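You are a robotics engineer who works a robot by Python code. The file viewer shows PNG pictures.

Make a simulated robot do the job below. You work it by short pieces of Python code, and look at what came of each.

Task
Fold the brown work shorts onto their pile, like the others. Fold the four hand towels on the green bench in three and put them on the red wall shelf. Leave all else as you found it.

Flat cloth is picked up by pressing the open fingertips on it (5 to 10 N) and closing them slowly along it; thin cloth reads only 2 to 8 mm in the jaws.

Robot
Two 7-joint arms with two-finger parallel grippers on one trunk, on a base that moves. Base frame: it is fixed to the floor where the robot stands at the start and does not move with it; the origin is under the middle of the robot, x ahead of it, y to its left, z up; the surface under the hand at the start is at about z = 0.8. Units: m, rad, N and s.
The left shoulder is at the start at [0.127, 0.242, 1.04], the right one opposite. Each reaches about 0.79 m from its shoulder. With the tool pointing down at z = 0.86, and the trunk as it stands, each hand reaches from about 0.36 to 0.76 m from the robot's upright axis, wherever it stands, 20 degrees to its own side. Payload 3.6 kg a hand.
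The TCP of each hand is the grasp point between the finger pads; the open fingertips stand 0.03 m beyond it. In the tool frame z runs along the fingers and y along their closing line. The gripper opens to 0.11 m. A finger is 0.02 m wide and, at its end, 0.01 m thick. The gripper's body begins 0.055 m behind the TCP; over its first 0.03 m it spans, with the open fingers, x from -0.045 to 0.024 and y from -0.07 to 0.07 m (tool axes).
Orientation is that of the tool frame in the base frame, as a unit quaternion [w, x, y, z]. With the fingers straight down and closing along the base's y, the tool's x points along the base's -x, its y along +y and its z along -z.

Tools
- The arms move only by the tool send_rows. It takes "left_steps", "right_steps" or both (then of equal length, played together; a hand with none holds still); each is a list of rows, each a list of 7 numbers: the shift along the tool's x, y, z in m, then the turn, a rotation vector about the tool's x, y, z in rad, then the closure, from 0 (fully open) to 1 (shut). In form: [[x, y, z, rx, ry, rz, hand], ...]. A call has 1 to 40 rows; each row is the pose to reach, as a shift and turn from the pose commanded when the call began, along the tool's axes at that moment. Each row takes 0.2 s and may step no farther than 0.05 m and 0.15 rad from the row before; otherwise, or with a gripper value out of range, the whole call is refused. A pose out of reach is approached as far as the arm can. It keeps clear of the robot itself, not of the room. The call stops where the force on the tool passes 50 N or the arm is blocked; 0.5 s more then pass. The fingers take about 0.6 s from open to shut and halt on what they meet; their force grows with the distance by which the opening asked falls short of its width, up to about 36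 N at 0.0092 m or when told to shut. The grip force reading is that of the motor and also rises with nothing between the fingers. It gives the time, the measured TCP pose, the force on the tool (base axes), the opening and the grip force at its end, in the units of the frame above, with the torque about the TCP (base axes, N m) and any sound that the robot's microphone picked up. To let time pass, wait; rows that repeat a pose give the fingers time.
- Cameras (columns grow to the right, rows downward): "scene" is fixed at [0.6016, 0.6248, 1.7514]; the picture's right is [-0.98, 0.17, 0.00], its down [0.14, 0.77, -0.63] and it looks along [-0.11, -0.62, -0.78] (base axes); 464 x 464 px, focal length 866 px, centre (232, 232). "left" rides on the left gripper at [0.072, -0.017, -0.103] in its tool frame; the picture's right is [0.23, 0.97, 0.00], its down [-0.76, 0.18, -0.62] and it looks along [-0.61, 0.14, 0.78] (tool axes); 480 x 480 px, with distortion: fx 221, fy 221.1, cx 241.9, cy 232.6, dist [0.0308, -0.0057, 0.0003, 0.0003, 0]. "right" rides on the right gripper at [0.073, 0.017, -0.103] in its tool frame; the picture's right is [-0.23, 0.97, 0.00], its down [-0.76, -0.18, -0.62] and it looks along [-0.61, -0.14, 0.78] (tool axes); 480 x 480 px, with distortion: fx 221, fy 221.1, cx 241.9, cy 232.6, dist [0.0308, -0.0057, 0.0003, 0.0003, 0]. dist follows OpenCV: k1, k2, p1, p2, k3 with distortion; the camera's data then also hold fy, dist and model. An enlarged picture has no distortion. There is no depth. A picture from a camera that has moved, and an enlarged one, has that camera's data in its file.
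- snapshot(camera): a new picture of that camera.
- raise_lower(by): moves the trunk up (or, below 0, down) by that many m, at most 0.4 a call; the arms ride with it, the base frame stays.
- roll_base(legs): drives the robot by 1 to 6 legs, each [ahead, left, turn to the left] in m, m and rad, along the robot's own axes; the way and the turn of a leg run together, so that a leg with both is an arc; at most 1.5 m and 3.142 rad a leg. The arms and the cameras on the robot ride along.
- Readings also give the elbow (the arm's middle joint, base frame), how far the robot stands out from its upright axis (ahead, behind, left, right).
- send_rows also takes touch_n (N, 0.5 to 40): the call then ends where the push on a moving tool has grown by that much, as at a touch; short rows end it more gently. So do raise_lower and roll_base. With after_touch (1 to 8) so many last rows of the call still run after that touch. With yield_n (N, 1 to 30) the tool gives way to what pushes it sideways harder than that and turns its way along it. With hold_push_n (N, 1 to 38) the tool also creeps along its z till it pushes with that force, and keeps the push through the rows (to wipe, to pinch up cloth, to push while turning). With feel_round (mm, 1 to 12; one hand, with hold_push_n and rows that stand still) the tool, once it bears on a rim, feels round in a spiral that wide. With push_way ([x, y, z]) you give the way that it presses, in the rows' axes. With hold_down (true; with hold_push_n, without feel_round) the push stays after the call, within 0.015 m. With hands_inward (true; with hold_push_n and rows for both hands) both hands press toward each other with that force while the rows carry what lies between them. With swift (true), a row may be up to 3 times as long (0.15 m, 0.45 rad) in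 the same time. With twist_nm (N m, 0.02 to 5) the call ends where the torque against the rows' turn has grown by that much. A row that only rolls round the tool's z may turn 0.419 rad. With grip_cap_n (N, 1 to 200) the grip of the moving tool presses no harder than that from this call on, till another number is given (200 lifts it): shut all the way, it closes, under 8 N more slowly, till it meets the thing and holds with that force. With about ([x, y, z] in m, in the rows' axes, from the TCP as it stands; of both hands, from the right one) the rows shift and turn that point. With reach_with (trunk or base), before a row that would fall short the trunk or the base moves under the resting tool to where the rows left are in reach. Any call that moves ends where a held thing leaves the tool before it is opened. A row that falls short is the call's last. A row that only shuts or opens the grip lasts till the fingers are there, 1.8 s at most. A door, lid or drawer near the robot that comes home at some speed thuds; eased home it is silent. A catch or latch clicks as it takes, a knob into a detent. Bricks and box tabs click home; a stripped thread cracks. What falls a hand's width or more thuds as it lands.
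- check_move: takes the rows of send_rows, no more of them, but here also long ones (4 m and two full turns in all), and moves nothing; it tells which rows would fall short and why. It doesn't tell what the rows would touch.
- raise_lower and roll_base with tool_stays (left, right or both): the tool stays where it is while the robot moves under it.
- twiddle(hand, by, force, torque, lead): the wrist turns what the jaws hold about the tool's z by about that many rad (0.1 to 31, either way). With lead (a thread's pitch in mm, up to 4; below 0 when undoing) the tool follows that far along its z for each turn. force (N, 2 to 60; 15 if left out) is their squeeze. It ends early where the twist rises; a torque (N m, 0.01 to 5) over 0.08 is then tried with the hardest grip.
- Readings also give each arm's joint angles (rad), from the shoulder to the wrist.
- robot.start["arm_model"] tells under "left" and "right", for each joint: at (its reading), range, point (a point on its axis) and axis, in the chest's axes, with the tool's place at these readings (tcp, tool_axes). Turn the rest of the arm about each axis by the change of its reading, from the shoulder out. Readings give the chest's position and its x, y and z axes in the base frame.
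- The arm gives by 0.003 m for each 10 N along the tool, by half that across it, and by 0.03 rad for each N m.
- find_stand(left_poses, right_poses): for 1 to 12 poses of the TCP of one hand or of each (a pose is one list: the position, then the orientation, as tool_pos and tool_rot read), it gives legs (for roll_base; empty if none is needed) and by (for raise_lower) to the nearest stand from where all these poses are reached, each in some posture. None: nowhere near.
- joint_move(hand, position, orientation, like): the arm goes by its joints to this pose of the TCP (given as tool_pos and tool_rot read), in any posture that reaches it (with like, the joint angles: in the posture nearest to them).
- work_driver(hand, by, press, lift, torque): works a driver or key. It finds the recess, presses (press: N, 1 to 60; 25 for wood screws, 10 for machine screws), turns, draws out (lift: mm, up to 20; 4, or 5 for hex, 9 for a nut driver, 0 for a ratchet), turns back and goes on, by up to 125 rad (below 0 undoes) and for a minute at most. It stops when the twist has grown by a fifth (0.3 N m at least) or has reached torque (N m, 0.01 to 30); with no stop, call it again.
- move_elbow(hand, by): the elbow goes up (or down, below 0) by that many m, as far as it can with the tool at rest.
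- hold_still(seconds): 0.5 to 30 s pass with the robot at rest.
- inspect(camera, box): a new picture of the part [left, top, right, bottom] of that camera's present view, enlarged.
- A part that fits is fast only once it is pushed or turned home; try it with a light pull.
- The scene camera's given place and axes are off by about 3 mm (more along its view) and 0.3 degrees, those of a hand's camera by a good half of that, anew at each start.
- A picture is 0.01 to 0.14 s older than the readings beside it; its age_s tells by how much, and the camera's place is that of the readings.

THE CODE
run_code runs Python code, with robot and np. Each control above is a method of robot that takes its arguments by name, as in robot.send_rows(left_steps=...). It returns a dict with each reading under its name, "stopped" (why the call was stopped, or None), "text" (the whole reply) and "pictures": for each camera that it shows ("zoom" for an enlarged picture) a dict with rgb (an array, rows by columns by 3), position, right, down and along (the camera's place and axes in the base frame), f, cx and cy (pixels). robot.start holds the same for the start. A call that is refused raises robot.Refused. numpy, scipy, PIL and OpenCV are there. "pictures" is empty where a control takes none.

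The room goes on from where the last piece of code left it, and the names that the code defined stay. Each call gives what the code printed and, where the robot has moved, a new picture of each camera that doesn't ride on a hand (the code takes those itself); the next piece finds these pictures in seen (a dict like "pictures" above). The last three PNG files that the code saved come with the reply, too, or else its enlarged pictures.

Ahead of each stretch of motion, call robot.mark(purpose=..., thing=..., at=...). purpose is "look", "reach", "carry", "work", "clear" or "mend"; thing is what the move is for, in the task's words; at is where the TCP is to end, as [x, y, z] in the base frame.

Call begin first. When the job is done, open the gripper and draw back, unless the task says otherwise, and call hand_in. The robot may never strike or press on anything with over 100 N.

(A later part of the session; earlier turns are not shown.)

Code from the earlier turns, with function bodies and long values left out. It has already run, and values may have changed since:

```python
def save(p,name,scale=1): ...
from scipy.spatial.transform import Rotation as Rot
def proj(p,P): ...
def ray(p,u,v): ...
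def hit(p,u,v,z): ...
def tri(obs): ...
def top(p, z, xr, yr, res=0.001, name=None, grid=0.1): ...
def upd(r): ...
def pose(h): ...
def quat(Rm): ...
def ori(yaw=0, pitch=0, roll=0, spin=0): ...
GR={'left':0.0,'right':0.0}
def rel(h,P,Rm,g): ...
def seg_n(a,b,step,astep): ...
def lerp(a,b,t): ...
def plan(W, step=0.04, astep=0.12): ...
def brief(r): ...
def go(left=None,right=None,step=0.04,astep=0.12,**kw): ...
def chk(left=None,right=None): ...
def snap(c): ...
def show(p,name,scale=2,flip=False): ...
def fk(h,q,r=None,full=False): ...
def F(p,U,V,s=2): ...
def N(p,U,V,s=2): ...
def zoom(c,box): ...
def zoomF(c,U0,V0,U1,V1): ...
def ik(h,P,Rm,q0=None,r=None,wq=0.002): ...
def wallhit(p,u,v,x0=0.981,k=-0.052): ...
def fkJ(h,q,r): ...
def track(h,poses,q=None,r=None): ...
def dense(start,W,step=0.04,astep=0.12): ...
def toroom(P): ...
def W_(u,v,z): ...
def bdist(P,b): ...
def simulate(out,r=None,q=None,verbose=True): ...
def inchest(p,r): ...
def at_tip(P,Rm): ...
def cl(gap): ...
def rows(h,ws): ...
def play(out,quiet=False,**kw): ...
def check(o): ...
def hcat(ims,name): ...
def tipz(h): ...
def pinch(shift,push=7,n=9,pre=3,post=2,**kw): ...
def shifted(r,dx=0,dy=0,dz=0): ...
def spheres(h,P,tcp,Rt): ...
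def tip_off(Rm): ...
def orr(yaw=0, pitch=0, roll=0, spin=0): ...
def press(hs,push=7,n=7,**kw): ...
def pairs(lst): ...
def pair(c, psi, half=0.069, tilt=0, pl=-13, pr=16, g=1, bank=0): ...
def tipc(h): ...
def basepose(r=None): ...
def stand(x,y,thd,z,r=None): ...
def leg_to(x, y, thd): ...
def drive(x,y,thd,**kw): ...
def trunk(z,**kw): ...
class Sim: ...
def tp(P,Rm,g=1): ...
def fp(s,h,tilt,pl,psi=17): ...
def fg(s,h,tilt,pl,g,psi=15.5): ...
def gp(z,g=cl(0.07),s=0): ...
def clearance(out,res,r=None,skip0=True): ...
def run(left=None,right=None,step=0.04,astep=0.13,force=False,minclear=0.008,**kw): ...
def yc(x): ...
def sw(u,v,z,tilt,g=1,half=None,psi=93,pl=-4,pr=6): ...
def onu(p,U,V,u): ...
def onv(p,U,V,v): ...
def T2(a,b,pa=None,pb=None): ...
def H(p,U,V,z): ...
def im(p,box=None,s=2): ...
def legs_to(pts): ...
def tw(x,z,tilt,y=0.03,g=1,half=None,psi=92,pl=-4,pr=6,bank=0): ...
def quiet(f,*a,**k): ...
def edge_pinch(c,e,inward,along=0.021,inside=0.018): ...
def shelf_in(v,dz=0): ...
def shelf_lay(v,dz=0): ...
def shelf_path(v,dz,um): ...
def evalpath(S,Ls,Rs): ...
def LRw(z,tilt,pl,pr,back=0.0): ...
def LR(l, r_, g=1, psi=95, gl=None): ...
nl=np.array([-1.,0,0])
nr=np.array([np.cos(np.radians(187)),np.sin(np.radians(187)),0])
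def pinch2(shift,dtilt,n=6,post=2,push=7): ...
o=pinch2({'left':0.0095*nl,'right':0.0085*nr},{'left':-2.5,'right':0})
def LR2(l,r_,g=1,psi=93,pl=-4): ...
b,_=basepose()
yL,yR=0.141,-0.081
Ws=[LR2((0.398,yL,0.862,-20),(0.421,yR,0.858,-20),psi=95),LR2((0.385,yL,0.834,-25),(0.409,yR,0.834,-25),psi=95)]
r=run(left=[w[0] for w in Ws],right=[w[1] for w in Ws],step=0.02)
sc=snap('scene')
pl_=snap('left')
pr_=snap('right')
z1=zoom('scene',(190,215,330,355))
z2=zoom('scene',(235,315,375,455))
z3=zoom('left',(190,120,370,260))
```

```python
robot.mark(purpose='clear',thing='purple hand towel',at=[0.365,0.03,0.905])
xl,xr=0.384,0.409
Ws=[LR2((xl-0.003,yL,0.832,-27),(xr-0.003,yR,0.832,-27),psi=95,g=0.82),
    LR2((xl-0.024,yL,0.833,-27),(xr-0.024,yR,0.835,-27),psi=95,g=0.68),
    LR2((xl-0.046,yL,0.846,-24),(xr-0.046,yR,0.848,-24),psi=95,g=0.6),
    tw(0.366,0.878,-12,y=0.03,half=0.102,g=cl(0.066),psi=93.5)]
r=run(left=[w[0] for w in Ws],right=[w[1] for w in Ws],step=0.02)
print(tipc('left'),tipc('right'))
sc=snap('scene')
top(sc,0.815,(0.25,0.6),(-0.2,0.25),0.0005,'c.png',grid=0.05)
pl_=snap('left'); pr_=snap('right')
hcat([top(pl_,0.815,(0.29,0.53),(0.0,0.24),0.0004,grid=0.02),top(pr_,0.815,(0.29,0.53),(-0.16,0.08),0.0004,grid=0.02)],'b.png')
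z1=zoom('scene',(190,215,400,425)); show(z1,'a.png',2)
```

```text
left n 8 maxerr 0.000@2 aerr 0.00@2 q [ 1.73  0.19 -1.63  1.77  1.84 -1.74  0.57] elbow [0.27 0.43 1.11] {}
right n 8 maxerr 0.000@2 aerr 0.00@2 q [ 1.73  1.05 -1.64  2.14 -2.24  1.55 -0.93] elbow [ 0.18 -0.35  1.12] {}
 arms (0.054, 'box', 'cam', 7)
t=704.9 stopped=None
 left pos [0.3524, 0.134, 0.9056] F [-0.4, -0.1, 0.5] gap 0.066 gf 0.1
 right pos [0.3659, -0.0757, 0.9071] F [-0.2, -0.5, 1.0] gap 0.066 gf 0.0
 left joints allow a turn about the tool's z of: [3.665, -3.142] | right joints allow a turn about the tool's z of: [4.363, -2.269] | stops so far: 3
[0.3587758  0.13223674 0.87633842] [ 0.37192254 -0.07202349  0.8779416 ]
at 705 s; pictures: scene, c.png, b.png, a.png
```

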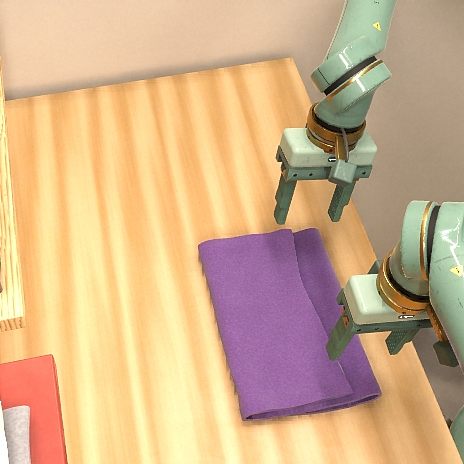

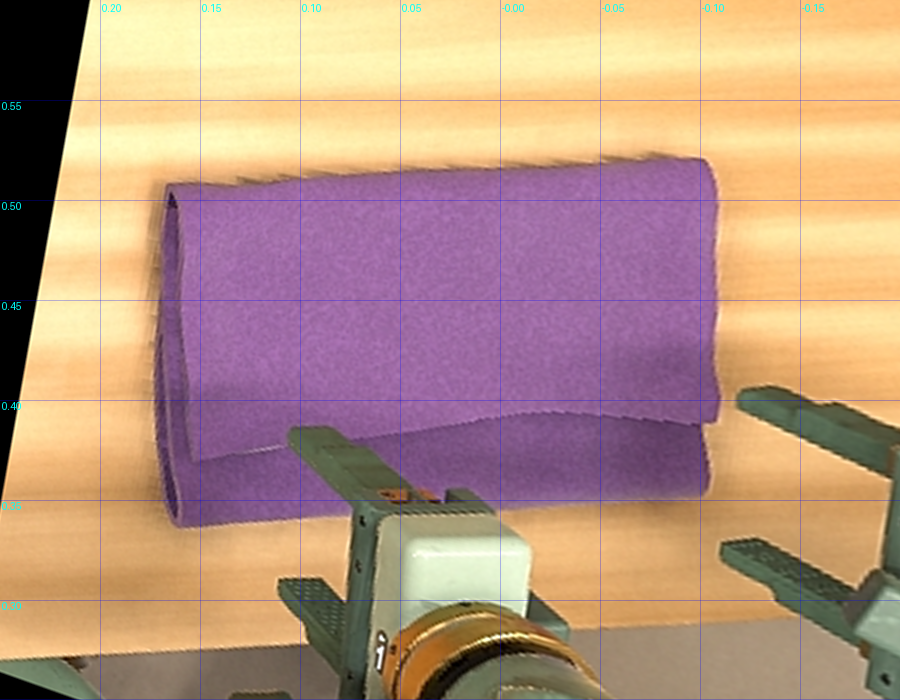

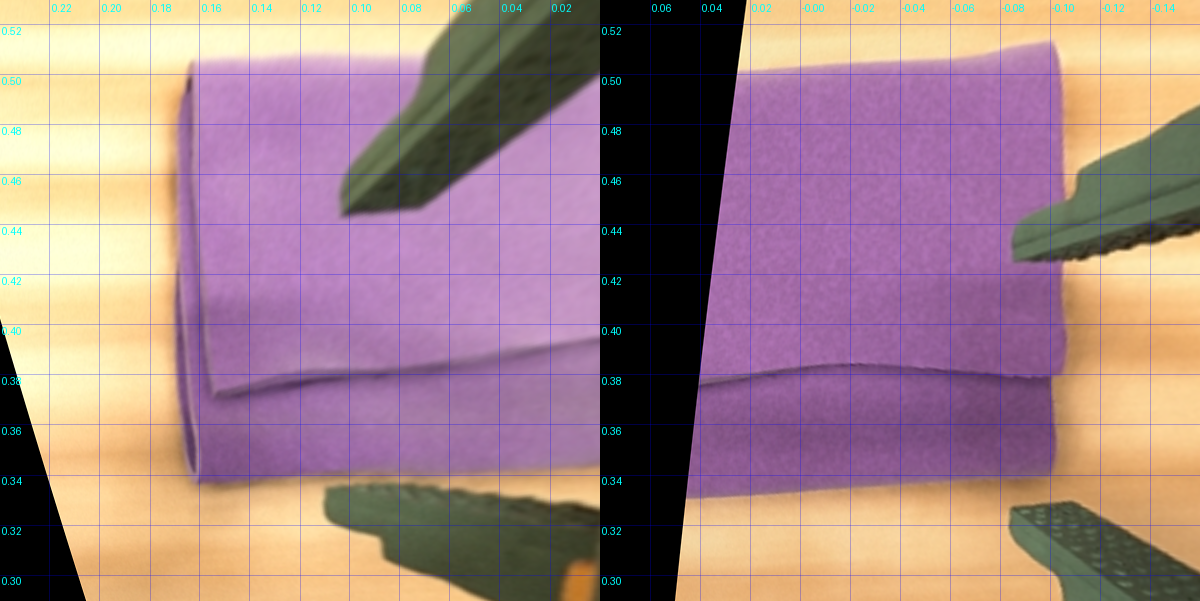

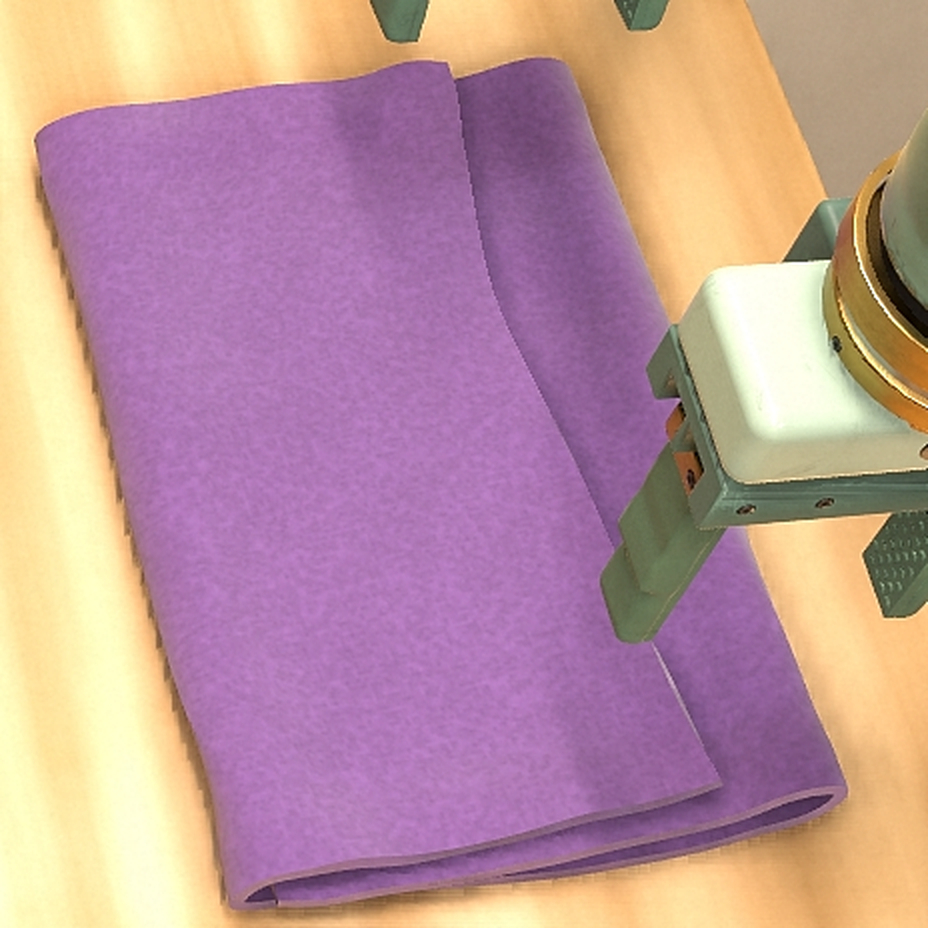

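```python
robot.mark(purpose='reach',thing='purple hand towel',at=[0.366,0.03,0.845])
g=cl(0.073)
m=LR2((0.3675,0.131,0.845,-10),(0.374,-0.072,0.845,-10),psi=93,g=g)
c=LR2((0.3675,0.131,0.818,-10),(0.374,-0.072,0.818,-10),psi=93,g=g)
r=run(left=[m[0],c[0]],right=[m[1],c[1]],step=0.02,quiet=True)
r=press(['left','right'],7,5)
print(tipc('left'),tipc('right'))
pl_=snap('left'); pr_=snap('right')
hcat([im(pl_,(110,90,370,280),2.5),im(pr_,(110,90,370,280),2.5)],'a.png')
```

```text
left n 4 maxerr 0.000@3 aerr 0.00@3 q [ 1.59  0.17 -1.66  1.67  1.71 -1.67  0.46] elbow [0.27 0.43 1.07] {}
right n 4 maxerr 0.000@0 aerr 0.00@0 q [ 1.6   1.01 -1.67  2.05 -2.3   1.44 -0.9 ] elbow [ 0.19 -0.34  1.09] {}
 arms (0.053, 'box', 'cam', 3)
t=707.9 stopped=None
 left pos [0.3641, 0.1319, 0.8398] F [0.0, -0.5, 3.0] gap 0.0731 gf 0.0
 right pos [0.3701, -0.0749, 0.8424] F [-0.2, -0.5, 1.1] gap 0.0734 gf 0.1
 left_mean force: [-0.25, -0.13, 0.86] | right_mean force: [-0.11, -0.36, 0.97] | left joints allow a turn about the tool's z of: [3.491, -2.618] | right joints allow a turn about the tool's z of: [4.363, -2.269] | stops so far: 3
[0.36949956 0.13019912 0.81033898] [ 0.37510956 -0.07166495  0.81299866]
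at 708 s; pictures: scene, a.png
```

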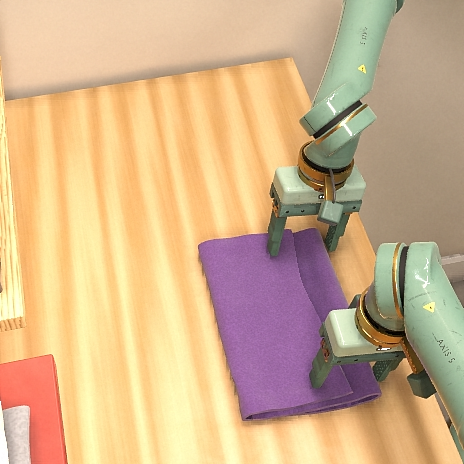

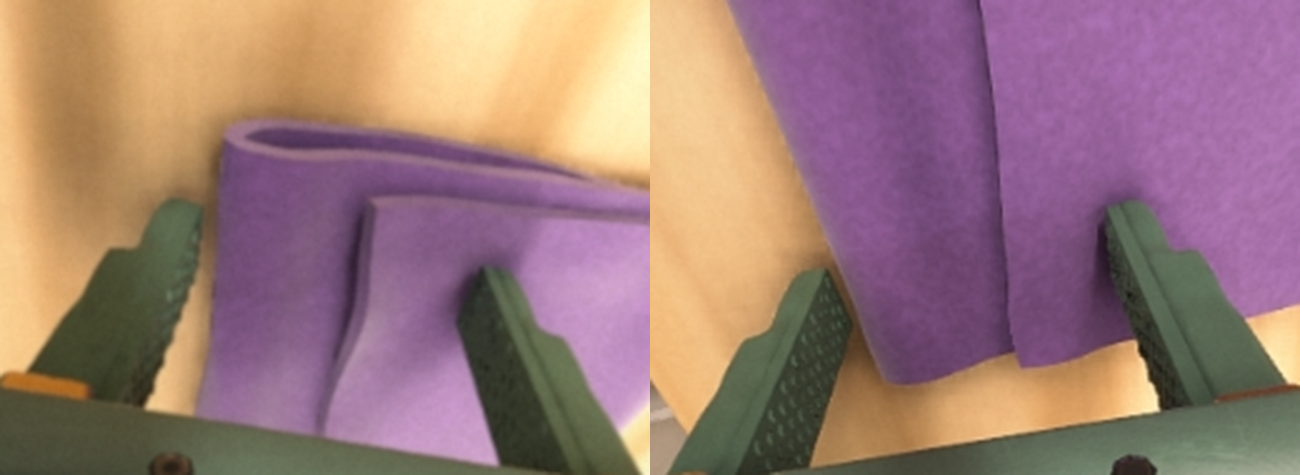

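```python
n_=np.array([np.cos(np.radians(3)),np.sin(np.radians(3)),0])
r=pinch({'left':0.018*n_,'right':0.018*n_},push=7,pre=3,n=10)
print(tipc('left'),tipc('right'))
pl_=snap('left'); pr_=snap('right')
hcat([im(pl_,(110,90,370,280),2.5),im(pr_,(110,90,370,280),2.5)],'a.png')
z1=zoom('scene',(190,205,420,435)); show(z1,'b.png',2)
```

```text
t=711.0 stopped=None
 left pos [0.3812, 0.1324, 0.8384] F [-2.6, -1.3, 6.9] gap 0.0119 gf 34.2
 right pos [0.3872, -0.0732, 0.8427] F [-2.5, 0.0, 9.4] gap 0.0129 gf 35.6
 left_mean force: [-2.63, -1.36, 6.82] | right_mean force: [-2.46, 0.17, 9.48] | left joints allow a turn about the tool's z of: [3.316, -2.618] | right joints allow a turn about the tool's z of: [4.363, -2.269] | stops so far: 3
[0.38648186 0.13039574 0.80893672] [ 0.39216389 -0.06983415  0.8133056 ]
at 711 s; pictures: scene, a.png, b.png
```

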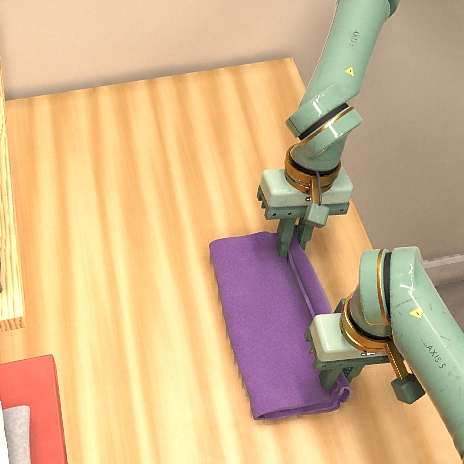

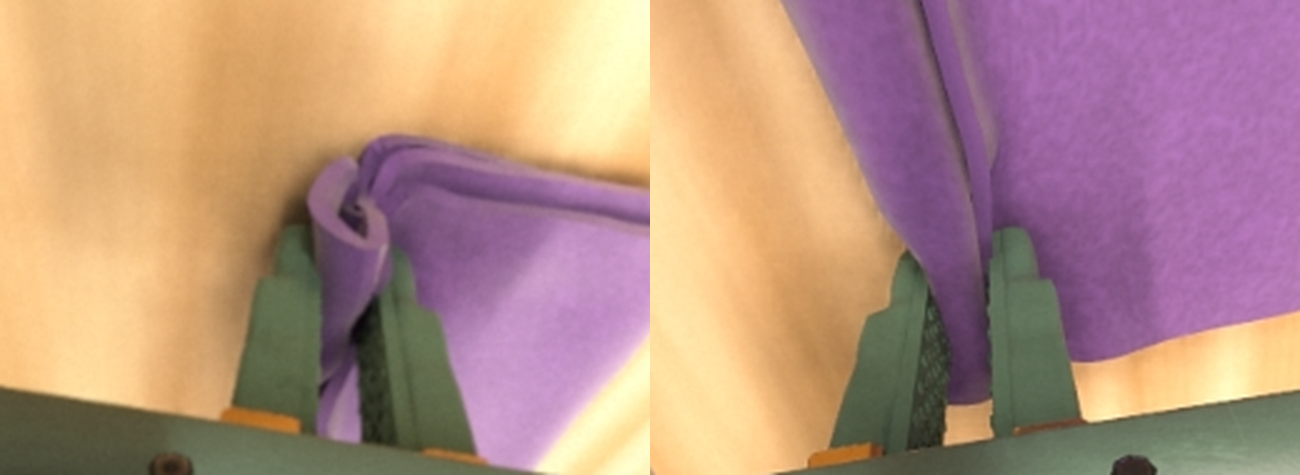

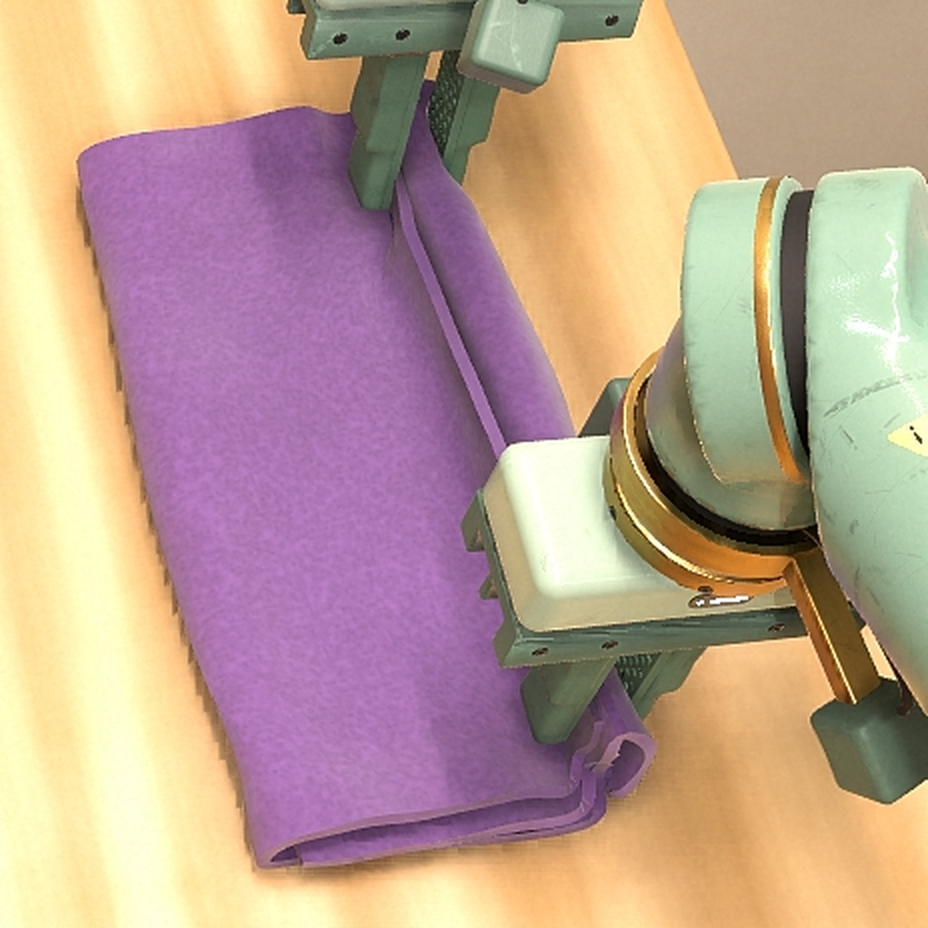

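```python
robot.mark(purpose='carry',thing='purple hand towel',at=[0.60,0.745,1.33])
HALF=np.linalg.norm(tipc('left')-tipc('right'))/2-0.001; print(HALF)
Ws=[tw(0.413,0.86,-14,y=0.033,psi=92),tw(0.435,0.94,-28,y=0.1,psi=92.5),tw(0.46,1.125,-52,y=0.155,psi=93)]
v=0.715; um=0.86; dz=0.018
lay=[sw(0.70,v,1.318,-61),sw(0.79,v,1.316,-70),sw(um-0.003,v,1.305,-74)]+shelf_path(v,dz,um)[3:-1]
S=Sim(); S.go(left=[w[0] for w in Ws],right=[w[1] for w in Ws]); S.stand(z=1.32); S.stand(x=0.045,y=0.725,thd=3); S.go(left=[w[0] for w in lay],right=[w[1] for w in lay])
```

```text
0.09917906758274977
left n 10 maxerr 0.000@2 aerr 0.00@9 q [ 2.08  0.56 -1.46  2.03  1.61 -1.85  0.45] elbow [0.22 0.54 1.21] {}
right n 10 maxerr 0.000@2 aerr 0.00@2 q [ 2.11  0.67 -1.49  2.08 -2.61  1.72 -0.71] elbow [ 0.24 -0.26  1.22] {}
 arms (0.049, 'box', 'cam', 9)
stand [-0.12  0.14  3.01  1.32] err 0.000 {'left': [0.43, 0.25, 1.33], 'right': [0.44, 0.05, 1.33]}
left n 1 maxerr 0.000@0 aerr 0.00@0 q [ 1.9   0.52 -1.48  1.83  1.52 -1.71  0.26] elbow [0.18 0.53 1.4 ] {}
right n 1 maxerr 0.000@0 aerr 0.00@0 q [ 1.94  0.62 -1.53  1.88 -2.57  1.58 -0.76] elbow [ 0.2  -0.25  1.4 ] {}
 arms (0.049, 'box', 'cam', 0)
stand [0.04 0.72 3.   1.32] err 0.000 {'left': [0.6, 0.84, 1.33], 'right': [0.61, 0.64, 1.33]}
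left n 1 maxerr 0.000@0 aerr 0.00@0 q [ 1.9   0.52 -1.48  1.83  1.52 -1.71  0.26] elbow [0.34 1.11 1.4 ] {}
right n 1 maxerr 0.000@0 aerr 0.00@0 q [ 1.94  0.62 -1.53  1.88 -2.57  1.58 -0.76] elbow [0.37 0.34 1.4 ] {}
 arms (0.049, 'box', 'cam', 0)
left n 14 maxerr 0.000@6 aerr 0.00@6 q [ 1.69  0.37 -1.51  1.33  1.34 -1.36 -0.14] elbow [0.37 1.07 1.34] {'red': (0.038, 'body', 11), 'cab': (0.02, 'body', 3)}
right n 14 maxerr 0.000@6 aerr 0.00@6 q [ 1.81  0.42 -1.72  1.36 -2.37  1.18 -0.81] elbow [0.4  0.4  1.37] {'red': (0.036, 'body', 10), 'cab': (0.02, 'body', 3)}
 arms (0.049, 'box', 'cam', 13)
at 711 s; pictures: none, as the robot has not moved
```

```python
r=run(left=[w[0] for w in Ws],right=[w[1] for w in Ws],step=0.03)
r=trunk(1.32); assert not r['stopped']
r=drive(0.045,0.725,3); assert not r['stopped']
print(tipc('left'),tipc('right'),r['left_finger_gap'],r['right_finger_gap'])
pl_=snap('left'); pr_=snap('right')
hcat([im(pl_,None,1.3),im(pr_,None,1.3)],'a.png')
hcat([top(pl_,1.185,(0.6,0.95),(0.55,1.0),0.0007,grid=0.05),top(pr_,1.185,(0.6,0.95),(0.45,0.9),0.0007,grid=0.05)],'b.png')
```

```text
left n 13 maxerr 0.000@2 aerr 0.00@12 q [ 2.07  0.56 -1.46  2.03  1.61 -1.85  0.45] elbow [0.22 0.54 1.21] {}
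right n 13 maxerr 0.000@2 aerr 0.00@2 q [ 2.11  0.67 -1.49  2.08 -2.61  1.72 -0.71] elbow [ 0.24 -0.26  1.22] {}
 arms (0.049, 'box', 'cam', 12)
t=714.1 stopped=None
 left pos [0.4317, 0.2543, 1.1418] F [-0.1, -0.9, 0.4] gap 0.0109 gf 31.1
 right pos [0.4434, 0.0525, 1.1399] F [0.0, -0.4, 0.5] gap 0.0122 gf 33.0
 left joints allow a turn about the tool's z of: [3.491, -2.443] | right joints allow a turn about the tool's z of: [3.84, -2.967] | stops so far: 3
chest [-0.0946, 0.1389, 1.3191] stopped None []
base [0.043 0.728] 2.8 z 1.3194 stopped None []
[0.61804055 0.84197627 1.31224883] [0.62806743 0.64491727 1.31064213] 0.0109 0.0122
at 722 s; pictures: scene, a.png, b.png
```

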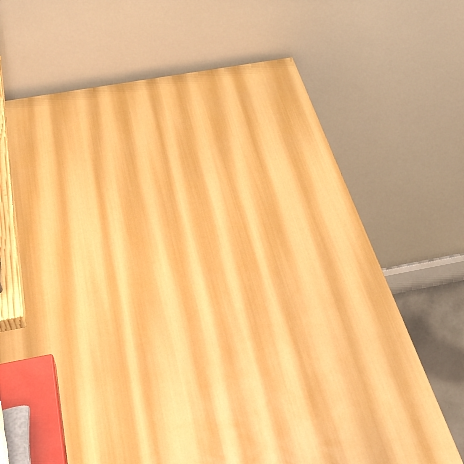

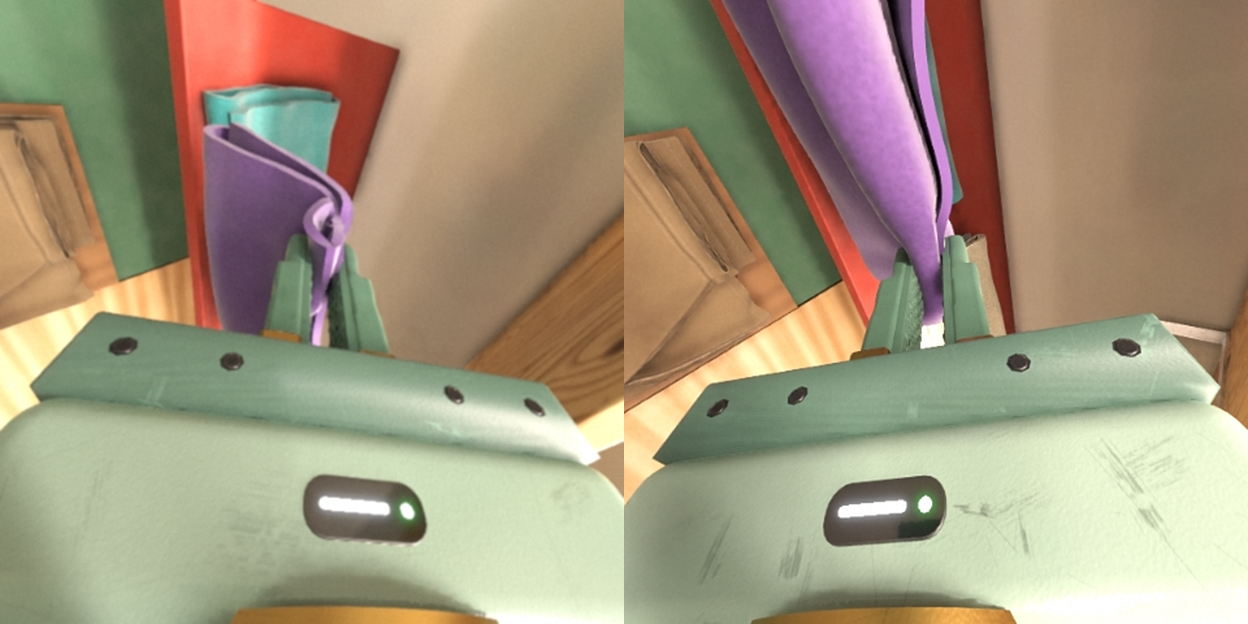

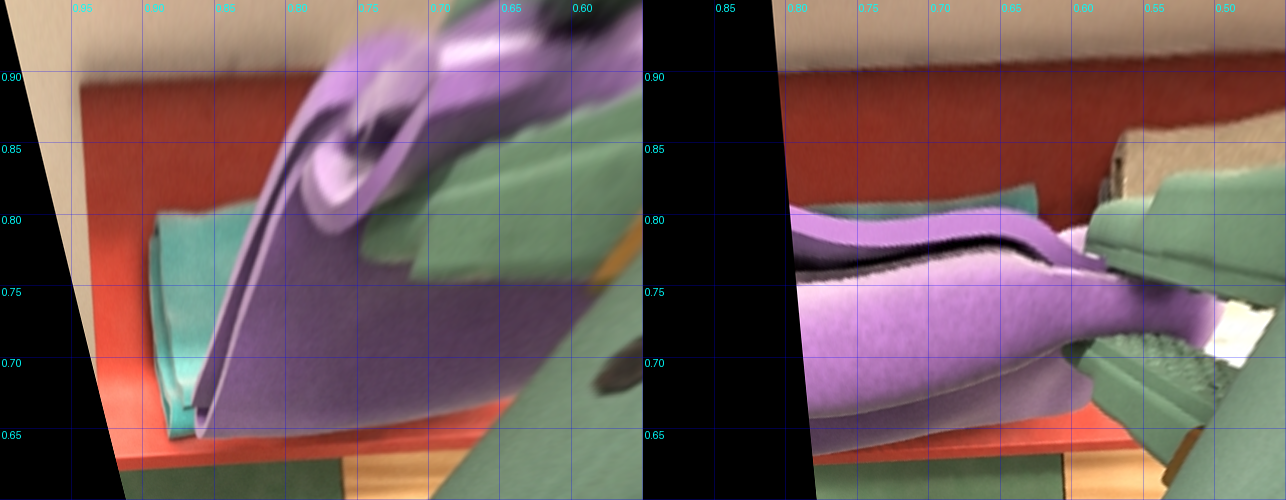

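```python
v=0.718
robot.mark(purpose='carry',thing='purple hand towel',at=[float(x) for x in W_(0.735,v,1.23)])
lay=[sw(0.70,v,1.318,-61),sw(0.79,v,1.316,-70),sw(um-0.003,v,1.305,-74)]+shelf_path(v,dz,um)[3:-1]
r=run(left=[w[0] for w in lay],right=[w[1] for w in lay],step=0.018)
print(tipc('left'),tipc('right'))
pl_=snap('left'); pr_=snap('right')
hcat([im(pl_,(60,0,420,300),1.8),im(pr_,(60,0,420,300),1.8)],'a.png')
```

```text
left n 21 maxerr 0.000@13 aerr 0.00@13 q [ 1.67  0.37 -1.49  1.32  1.34 -1.38 -0.15] elbow [0.37 1.07 1.33] {'red': (0.038, 'body', 18), 'cab': (0.02, 'body', 6)}
right n 21 maxerr 0.000@12 aerr 0.00@13 q [ 1.77  0.41 -1.67  1.34 -2.4   1.21 -0.84] elbow [0.4  0.4  1.36] {'red': (0.036, 'body', 17), 'cab': (0.02, 'body', 5)}
 arms (0.047, 'box', 'cam', 0)
t=726.8 stopped=None
 left pos [0.7065, 0.8565, 1.2322] F [0.0, -0.8, 0.8] gap 0.0099 gf 26.7
 right pos [0.7164, 0.653, 1.2314] F [0.1, -0.1, 1.0] gap 0.0119 gf 31.9
 left joints allow a turn about the tool's z of: [2.793, -4.014] | right joints allow a turn about the tool's z of: [4.189, -2.443] | stops so far: 3
[0.7281649  0.855535   1.21147077] [0.7376575  0.65738814 1.210691  ]
at 727 s; pictures: scene, a.png
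```

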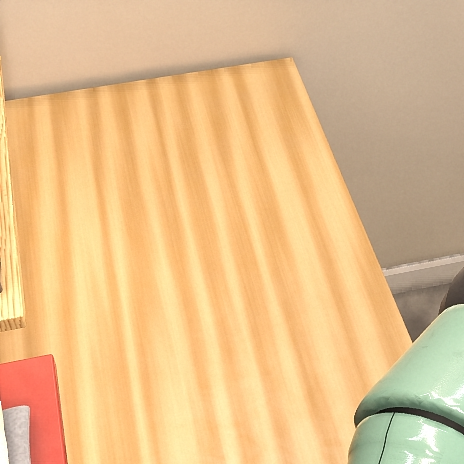

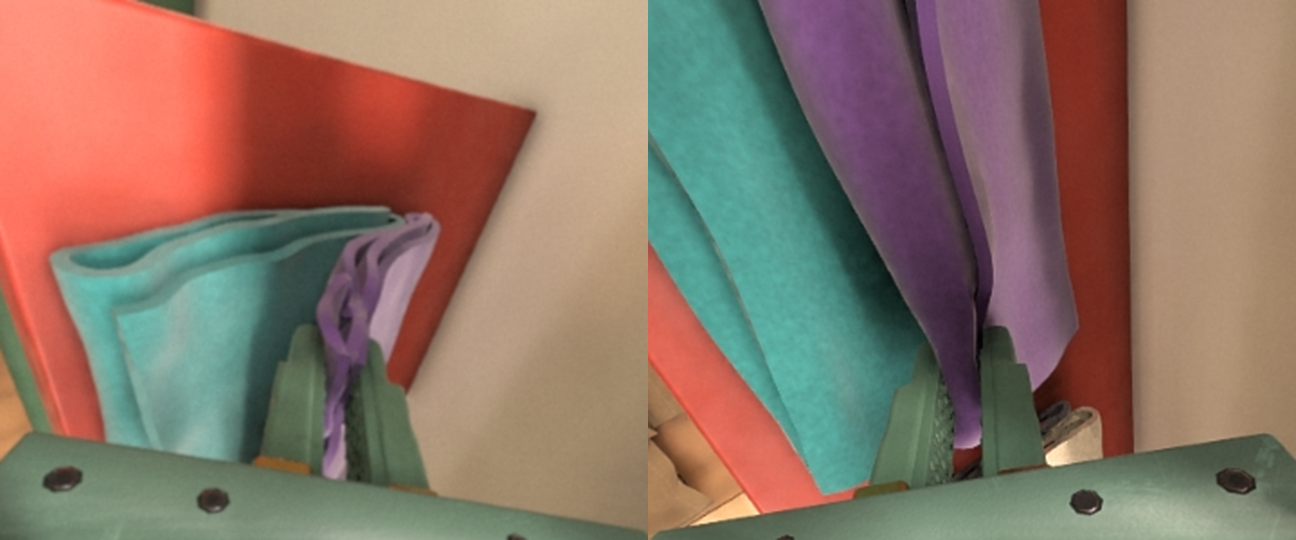

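```python
def Hc(p,U,V,z,box=(60,0),s=1.8): 
    P=hit(p,box[0]+U/s-0.5,box[1]+V/s-0.5,z); return np.round(toroom(P),3)
print('teal near',Hc(pl_,52,256,1.172),Hc(pl_,100,430,1.172),'teal far',Hc(pl_,403,218,1.17),'purple far',Hc(pl_,438,222,1.185),'shelf front',Hc(pl_,8,240,1.163),Hc(pl_,62,420,1.163),'shelf end',Hc(pl_,535,112,1.163))
print('right: teal near',Hc(pr_,822-648,492,1.172),'purple far',Hc(pr_,1078-648,328,1.19),Hc(pr_,1043-648,20,1.19),'shelf',Hc(pr_,760-648,505,1.163),Hc(pr_,655-648,360,1.163))
print(toroom(tipc('left')),toroom(tipc('right')))
z1=zoom('left',(200,90,330,220)); show(z1,'a.png',1.5)
```

```text
teal near [0.7   0.845 1.172] [0.702 0.781 1.172] teal far [0.859 0.846 1.17 ] purple far [0.867 0.849 1.185] shelf front [0.694 0.846 1.163] [0.693 0.783 1.163] shelf end [0.977 0.897 1.163]
right: teal near [0.706 0.58  1.172] purple far [0.866 0.587 1.19 ] [0.862 0.717 1.19 ] shelf [0.685 0.586 1.163] [0.685 0.649 1.163]
[0.77122961 0.81692665 1.21147077] [0.77051211 0.61855384 1.210691  ]
at 727 s; pictures: a.png
```

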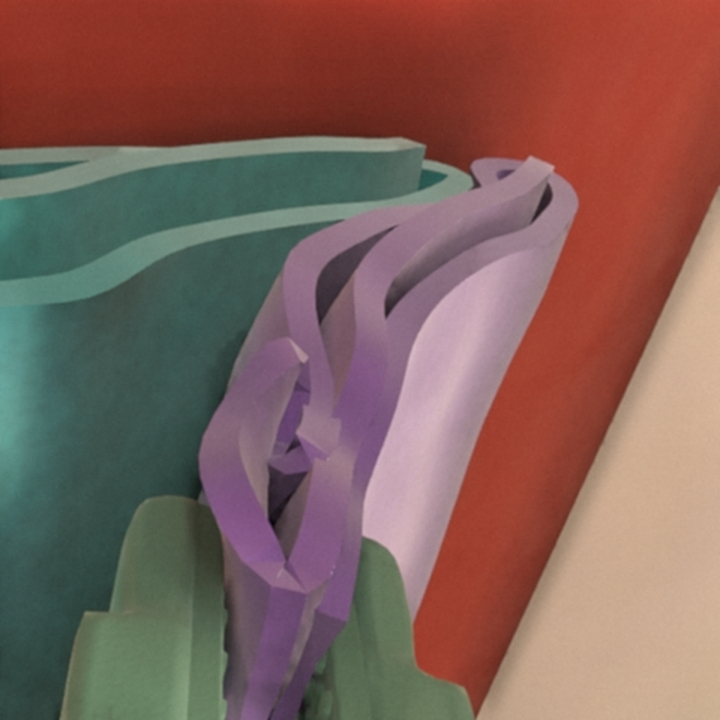

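```python
u0=0.757
w=sw(u0,v,1.209,-44)
r=run(left=[w[0]],right=[w[1]],step=0.008,quiet=True)
robot.mark(purpose='clear',thing='purple hand towel',at=[float(x) for x in W_(0.595,v,1.30)])
Ws=[sw(u0,v,1.209,-44,g=0.8),sw(u0-0.011,v,1.21,-44,g=0.68),sw(u0-0.037,v,1.216,-44,g=0.62),sw(u0-0.075,v,1.228,-44,g=0.6),sw(0.615,v,1.28,-42,g=0.5)]
r=run(left=[w[0] for w in Ws],right=[w[1] for w in Ws],step=0.018)
print(tipc('left'),tipc('right'))
pl_=snap('left'); pr_=snap('right')
hcat([im(pl_,(60,0,420,300),1.8),im(pr_,(60,0,420,300),1.8)],'a.png')
z1=zoom('left',(170,50,340,220)); z2=zoom('right',(140,0,380,240)); hcat([im(z1,None,1.4),im(z2,None,1.4)],'b.png')
```

```text
left n 2 maxerr 0.000@1 aerr 0.00@1 q [ 1.68  0.39 -1.49  1.37  1.39 -1.42 -0.11] elbow [0.37 1.08 1.34] {'red': (0.046, 'body', 0)}
right n 2 maxerr 0.000@1 aerr 0.00@1 q [ 1.76  0.43 -1.62  1.39 -2.41  1.28 -0.87] elbow [0.39 0.4  1.36] {'red': (0.043, 'body', 0)}
 arms (0.049, 'box', 'cam', 1)
left n 12 maxerr 0.000@1 aerr 0.00@1 q [ 1.91  0.56 -1.5   1.93  1.73 -1.78  0.34] elbow [0.33 1.13 1.4 ] {'red': (0.049, 'body', 0)}
right n 12 maxerr 0.000@3 aerr 0.00@6 q [ 2.    0.62 -1.6   1.95 -2.39  1.62 -0.71] elbow [0.36 0.34 1.42] {'red': (0.047, 'body', 0)}
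 arms (0.049, 'box', 'cam', 11)
t=731.2 stopped=None
 left pos [0.5511, 0.8483, 1.3023] F [-0.6, -0.6, 0.4] gap 0.0558 gf 0.1
 right pos [0.5619, 0.6459, 1.3015] F [-0.1, -0.4, 1.1] gap 0.0547 gf 0.0
 left joints allow a turn about the tool's z of: [3.316, -2.618] | right joints allow a turn about the tool's z of: [4.014, -2.618] | stops so far: 3
[0.5711568  0.84722679 1.28001608] [0.58174747 0.65010031 1.27939943]
at 731 s; pictures: scene, a.png, b.png
```

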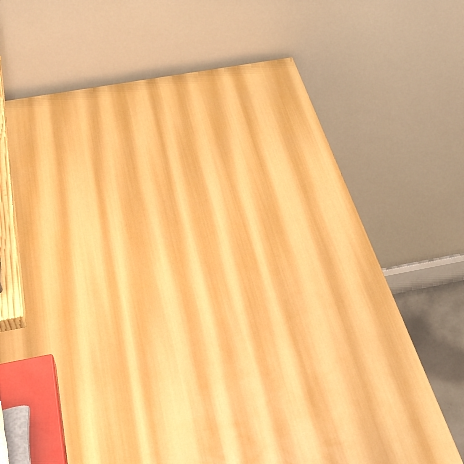

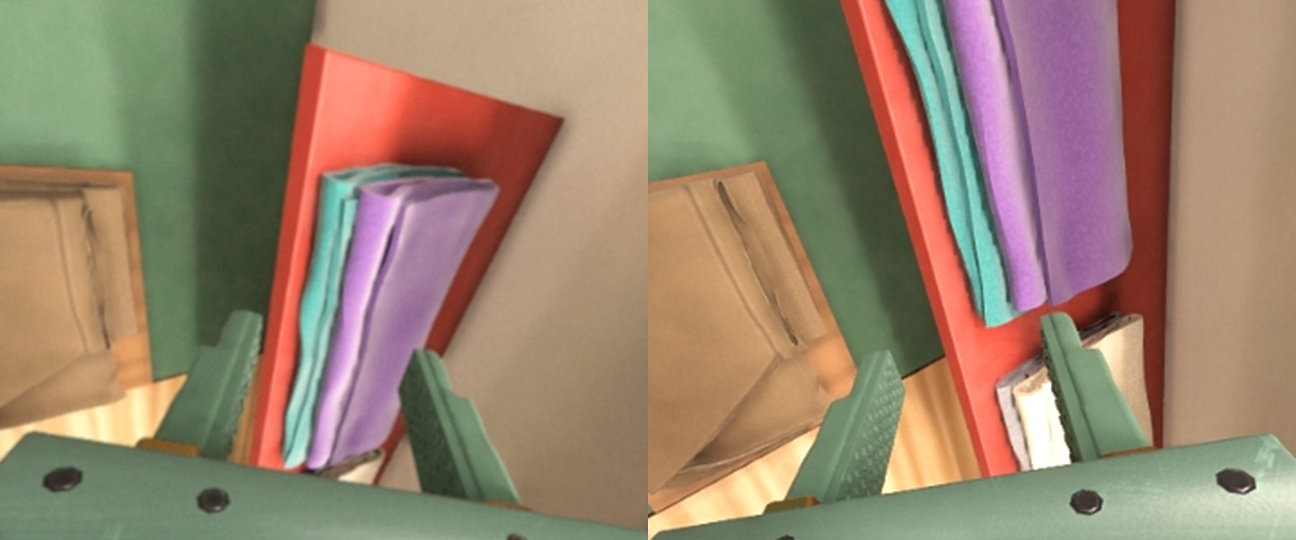

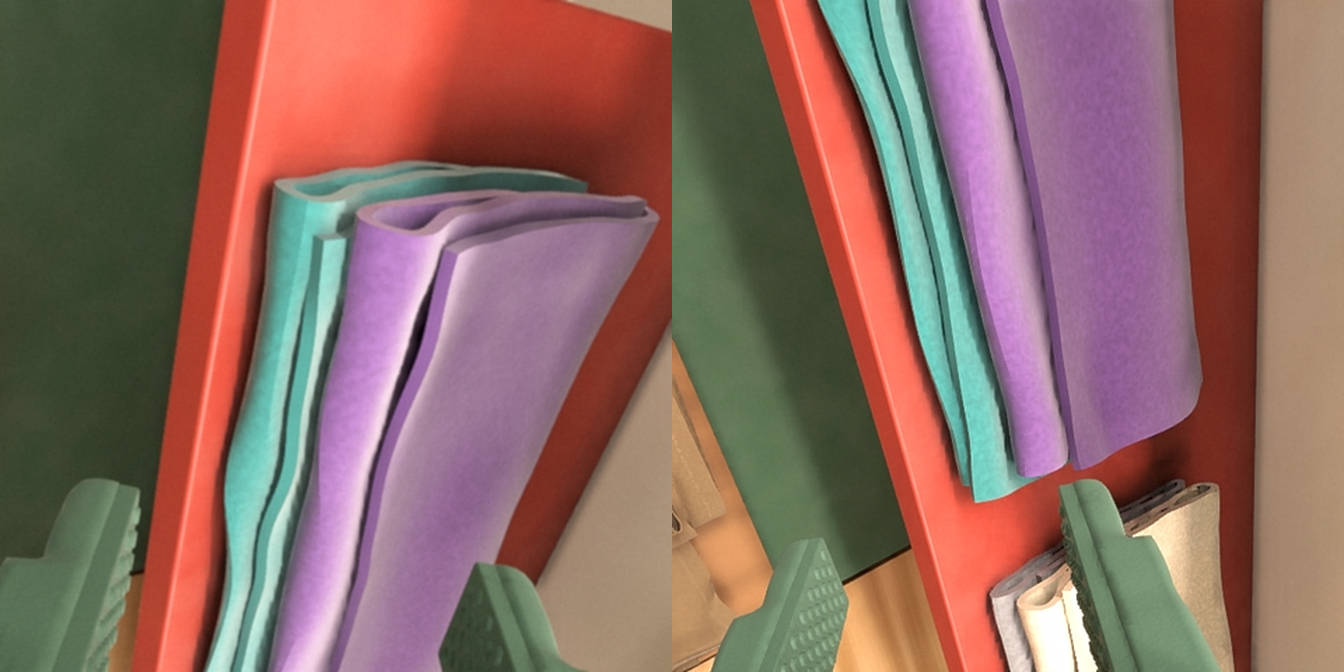

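```python
robot.mark(purpose='clear',thing='purple hand towel',at=[float(x) for x in W_(0.50,0.70,1.36)])
w=sw(0.515,0.70,1.33,-32,g=0,half=0.125)
r=run(left=[w[0]],right=[w[1]],step=0.03)
pl_=snap('left'); pr_=snap('right')
hcat([im(pl_,None,1.5),im(pr_,None,1.5)],'a.png')
z1=zoom('left',(60,60,340,340)); z2=zoom('right',(60,0,380,320)); hcat([im(z1,None,1.5),im(z2,None,1.5)],'b.png')
```

```text
left n 4 maxerr 0.000@1 aerr 0.00@1 q [ 2.18  0.61 -1.49  2.05  2.23 -1.91  0.49] elbow [0.3  1.14 1.46] {}
right n 4 maxerr 0.000@1 aerr 0.00@1 q [ 2.18  0.79 -1.5   2.11 -2.09  1.85 -0.84] elbow [0.31 0.3  1.45] {}
t=733.1 stopped=None
 left pos [0.4553, 0.8516, 1.3554] F [-0.4, -0.6, 0.5] gap 0.1095 gf 0.2
 right pos [0.4697, 0.5966, 1.3557] F [-0.1, -0.4, 1.4] gap 0.1102 gf 0.0
 left joints allow a turn about the tool's z of: [4.014, -3.142] | right joints allow a turn about the tool's z of: [4.363, -2.269] | stops so far: 3
at 733 s; pictures: scene, a.png, b.png
```

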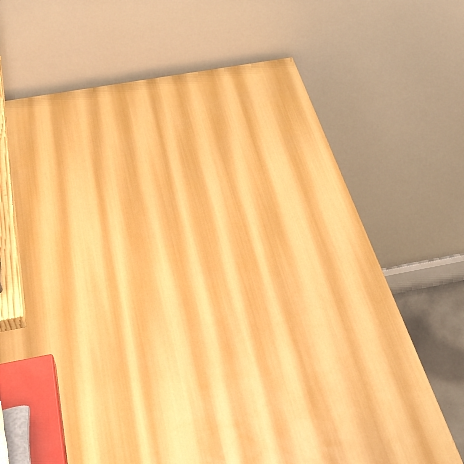

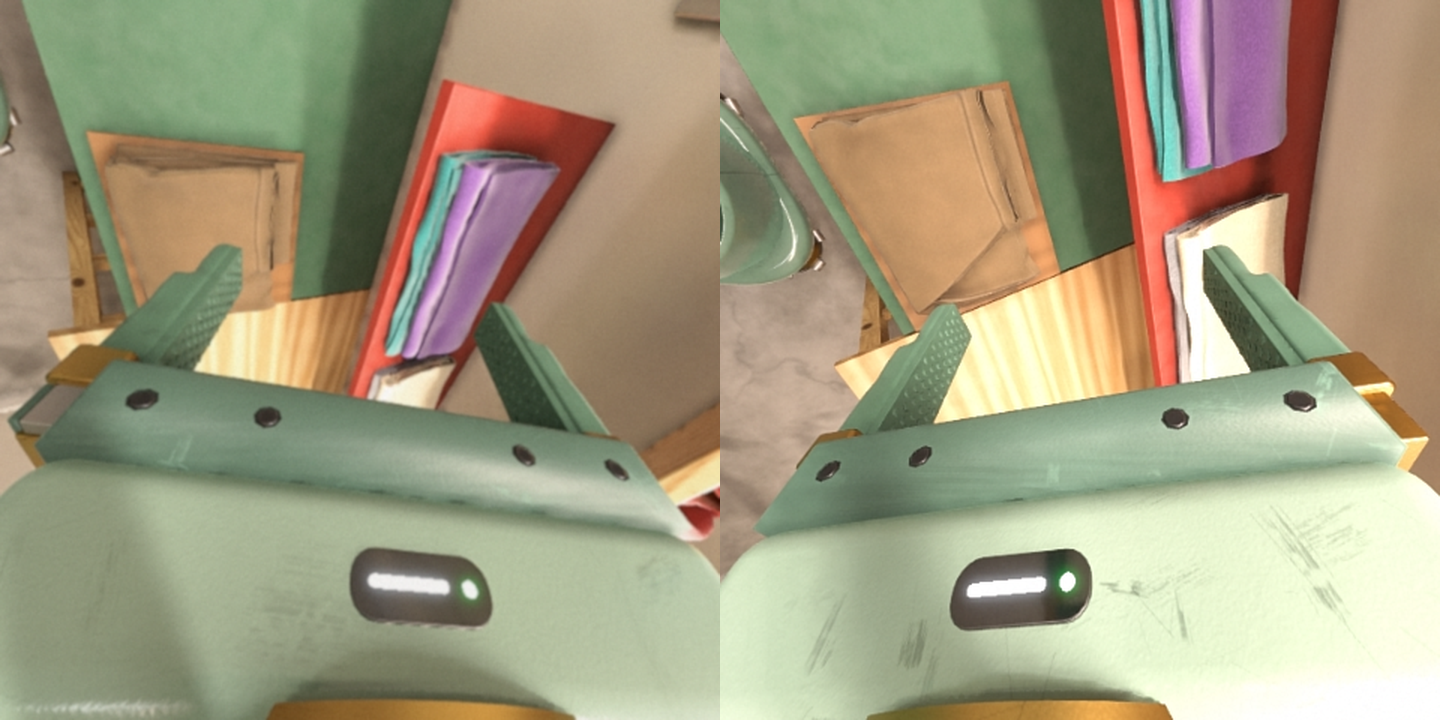

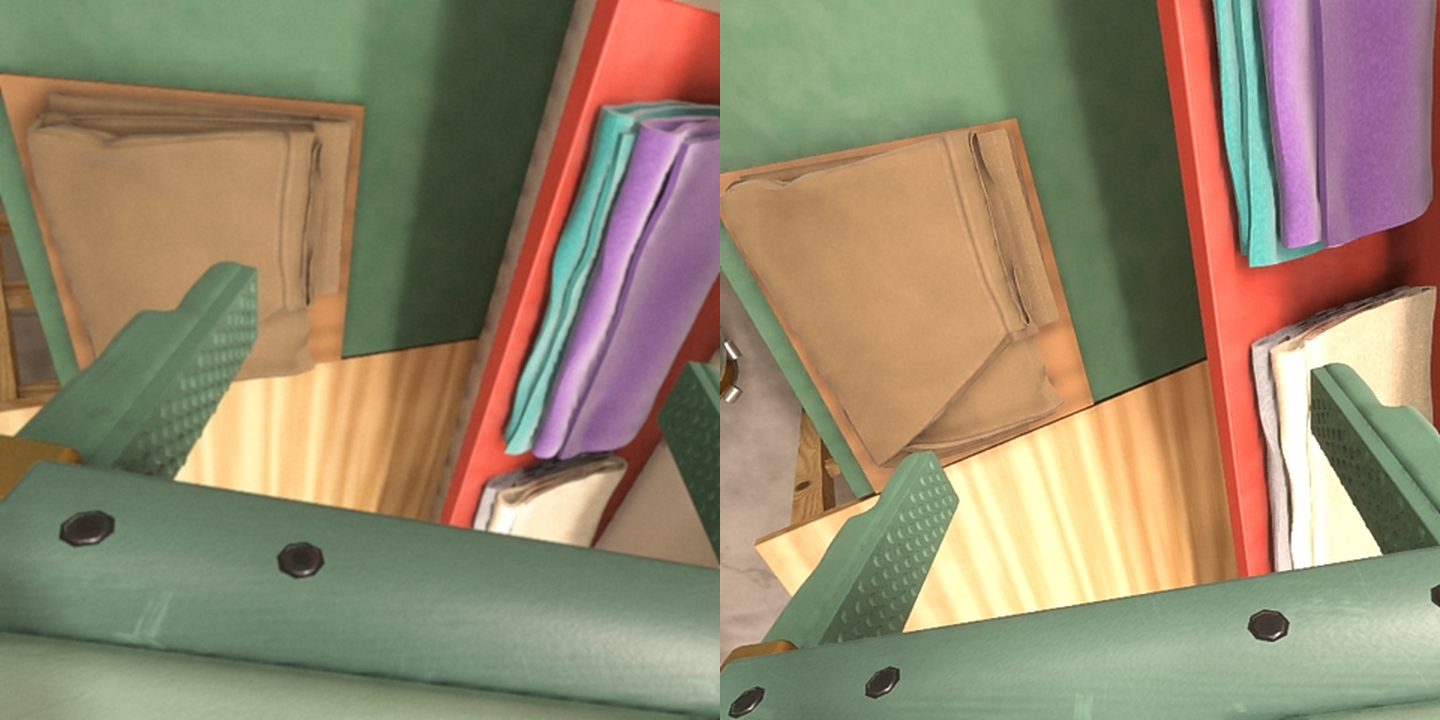

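Request:
hand_in()

```text
Handed in.
```

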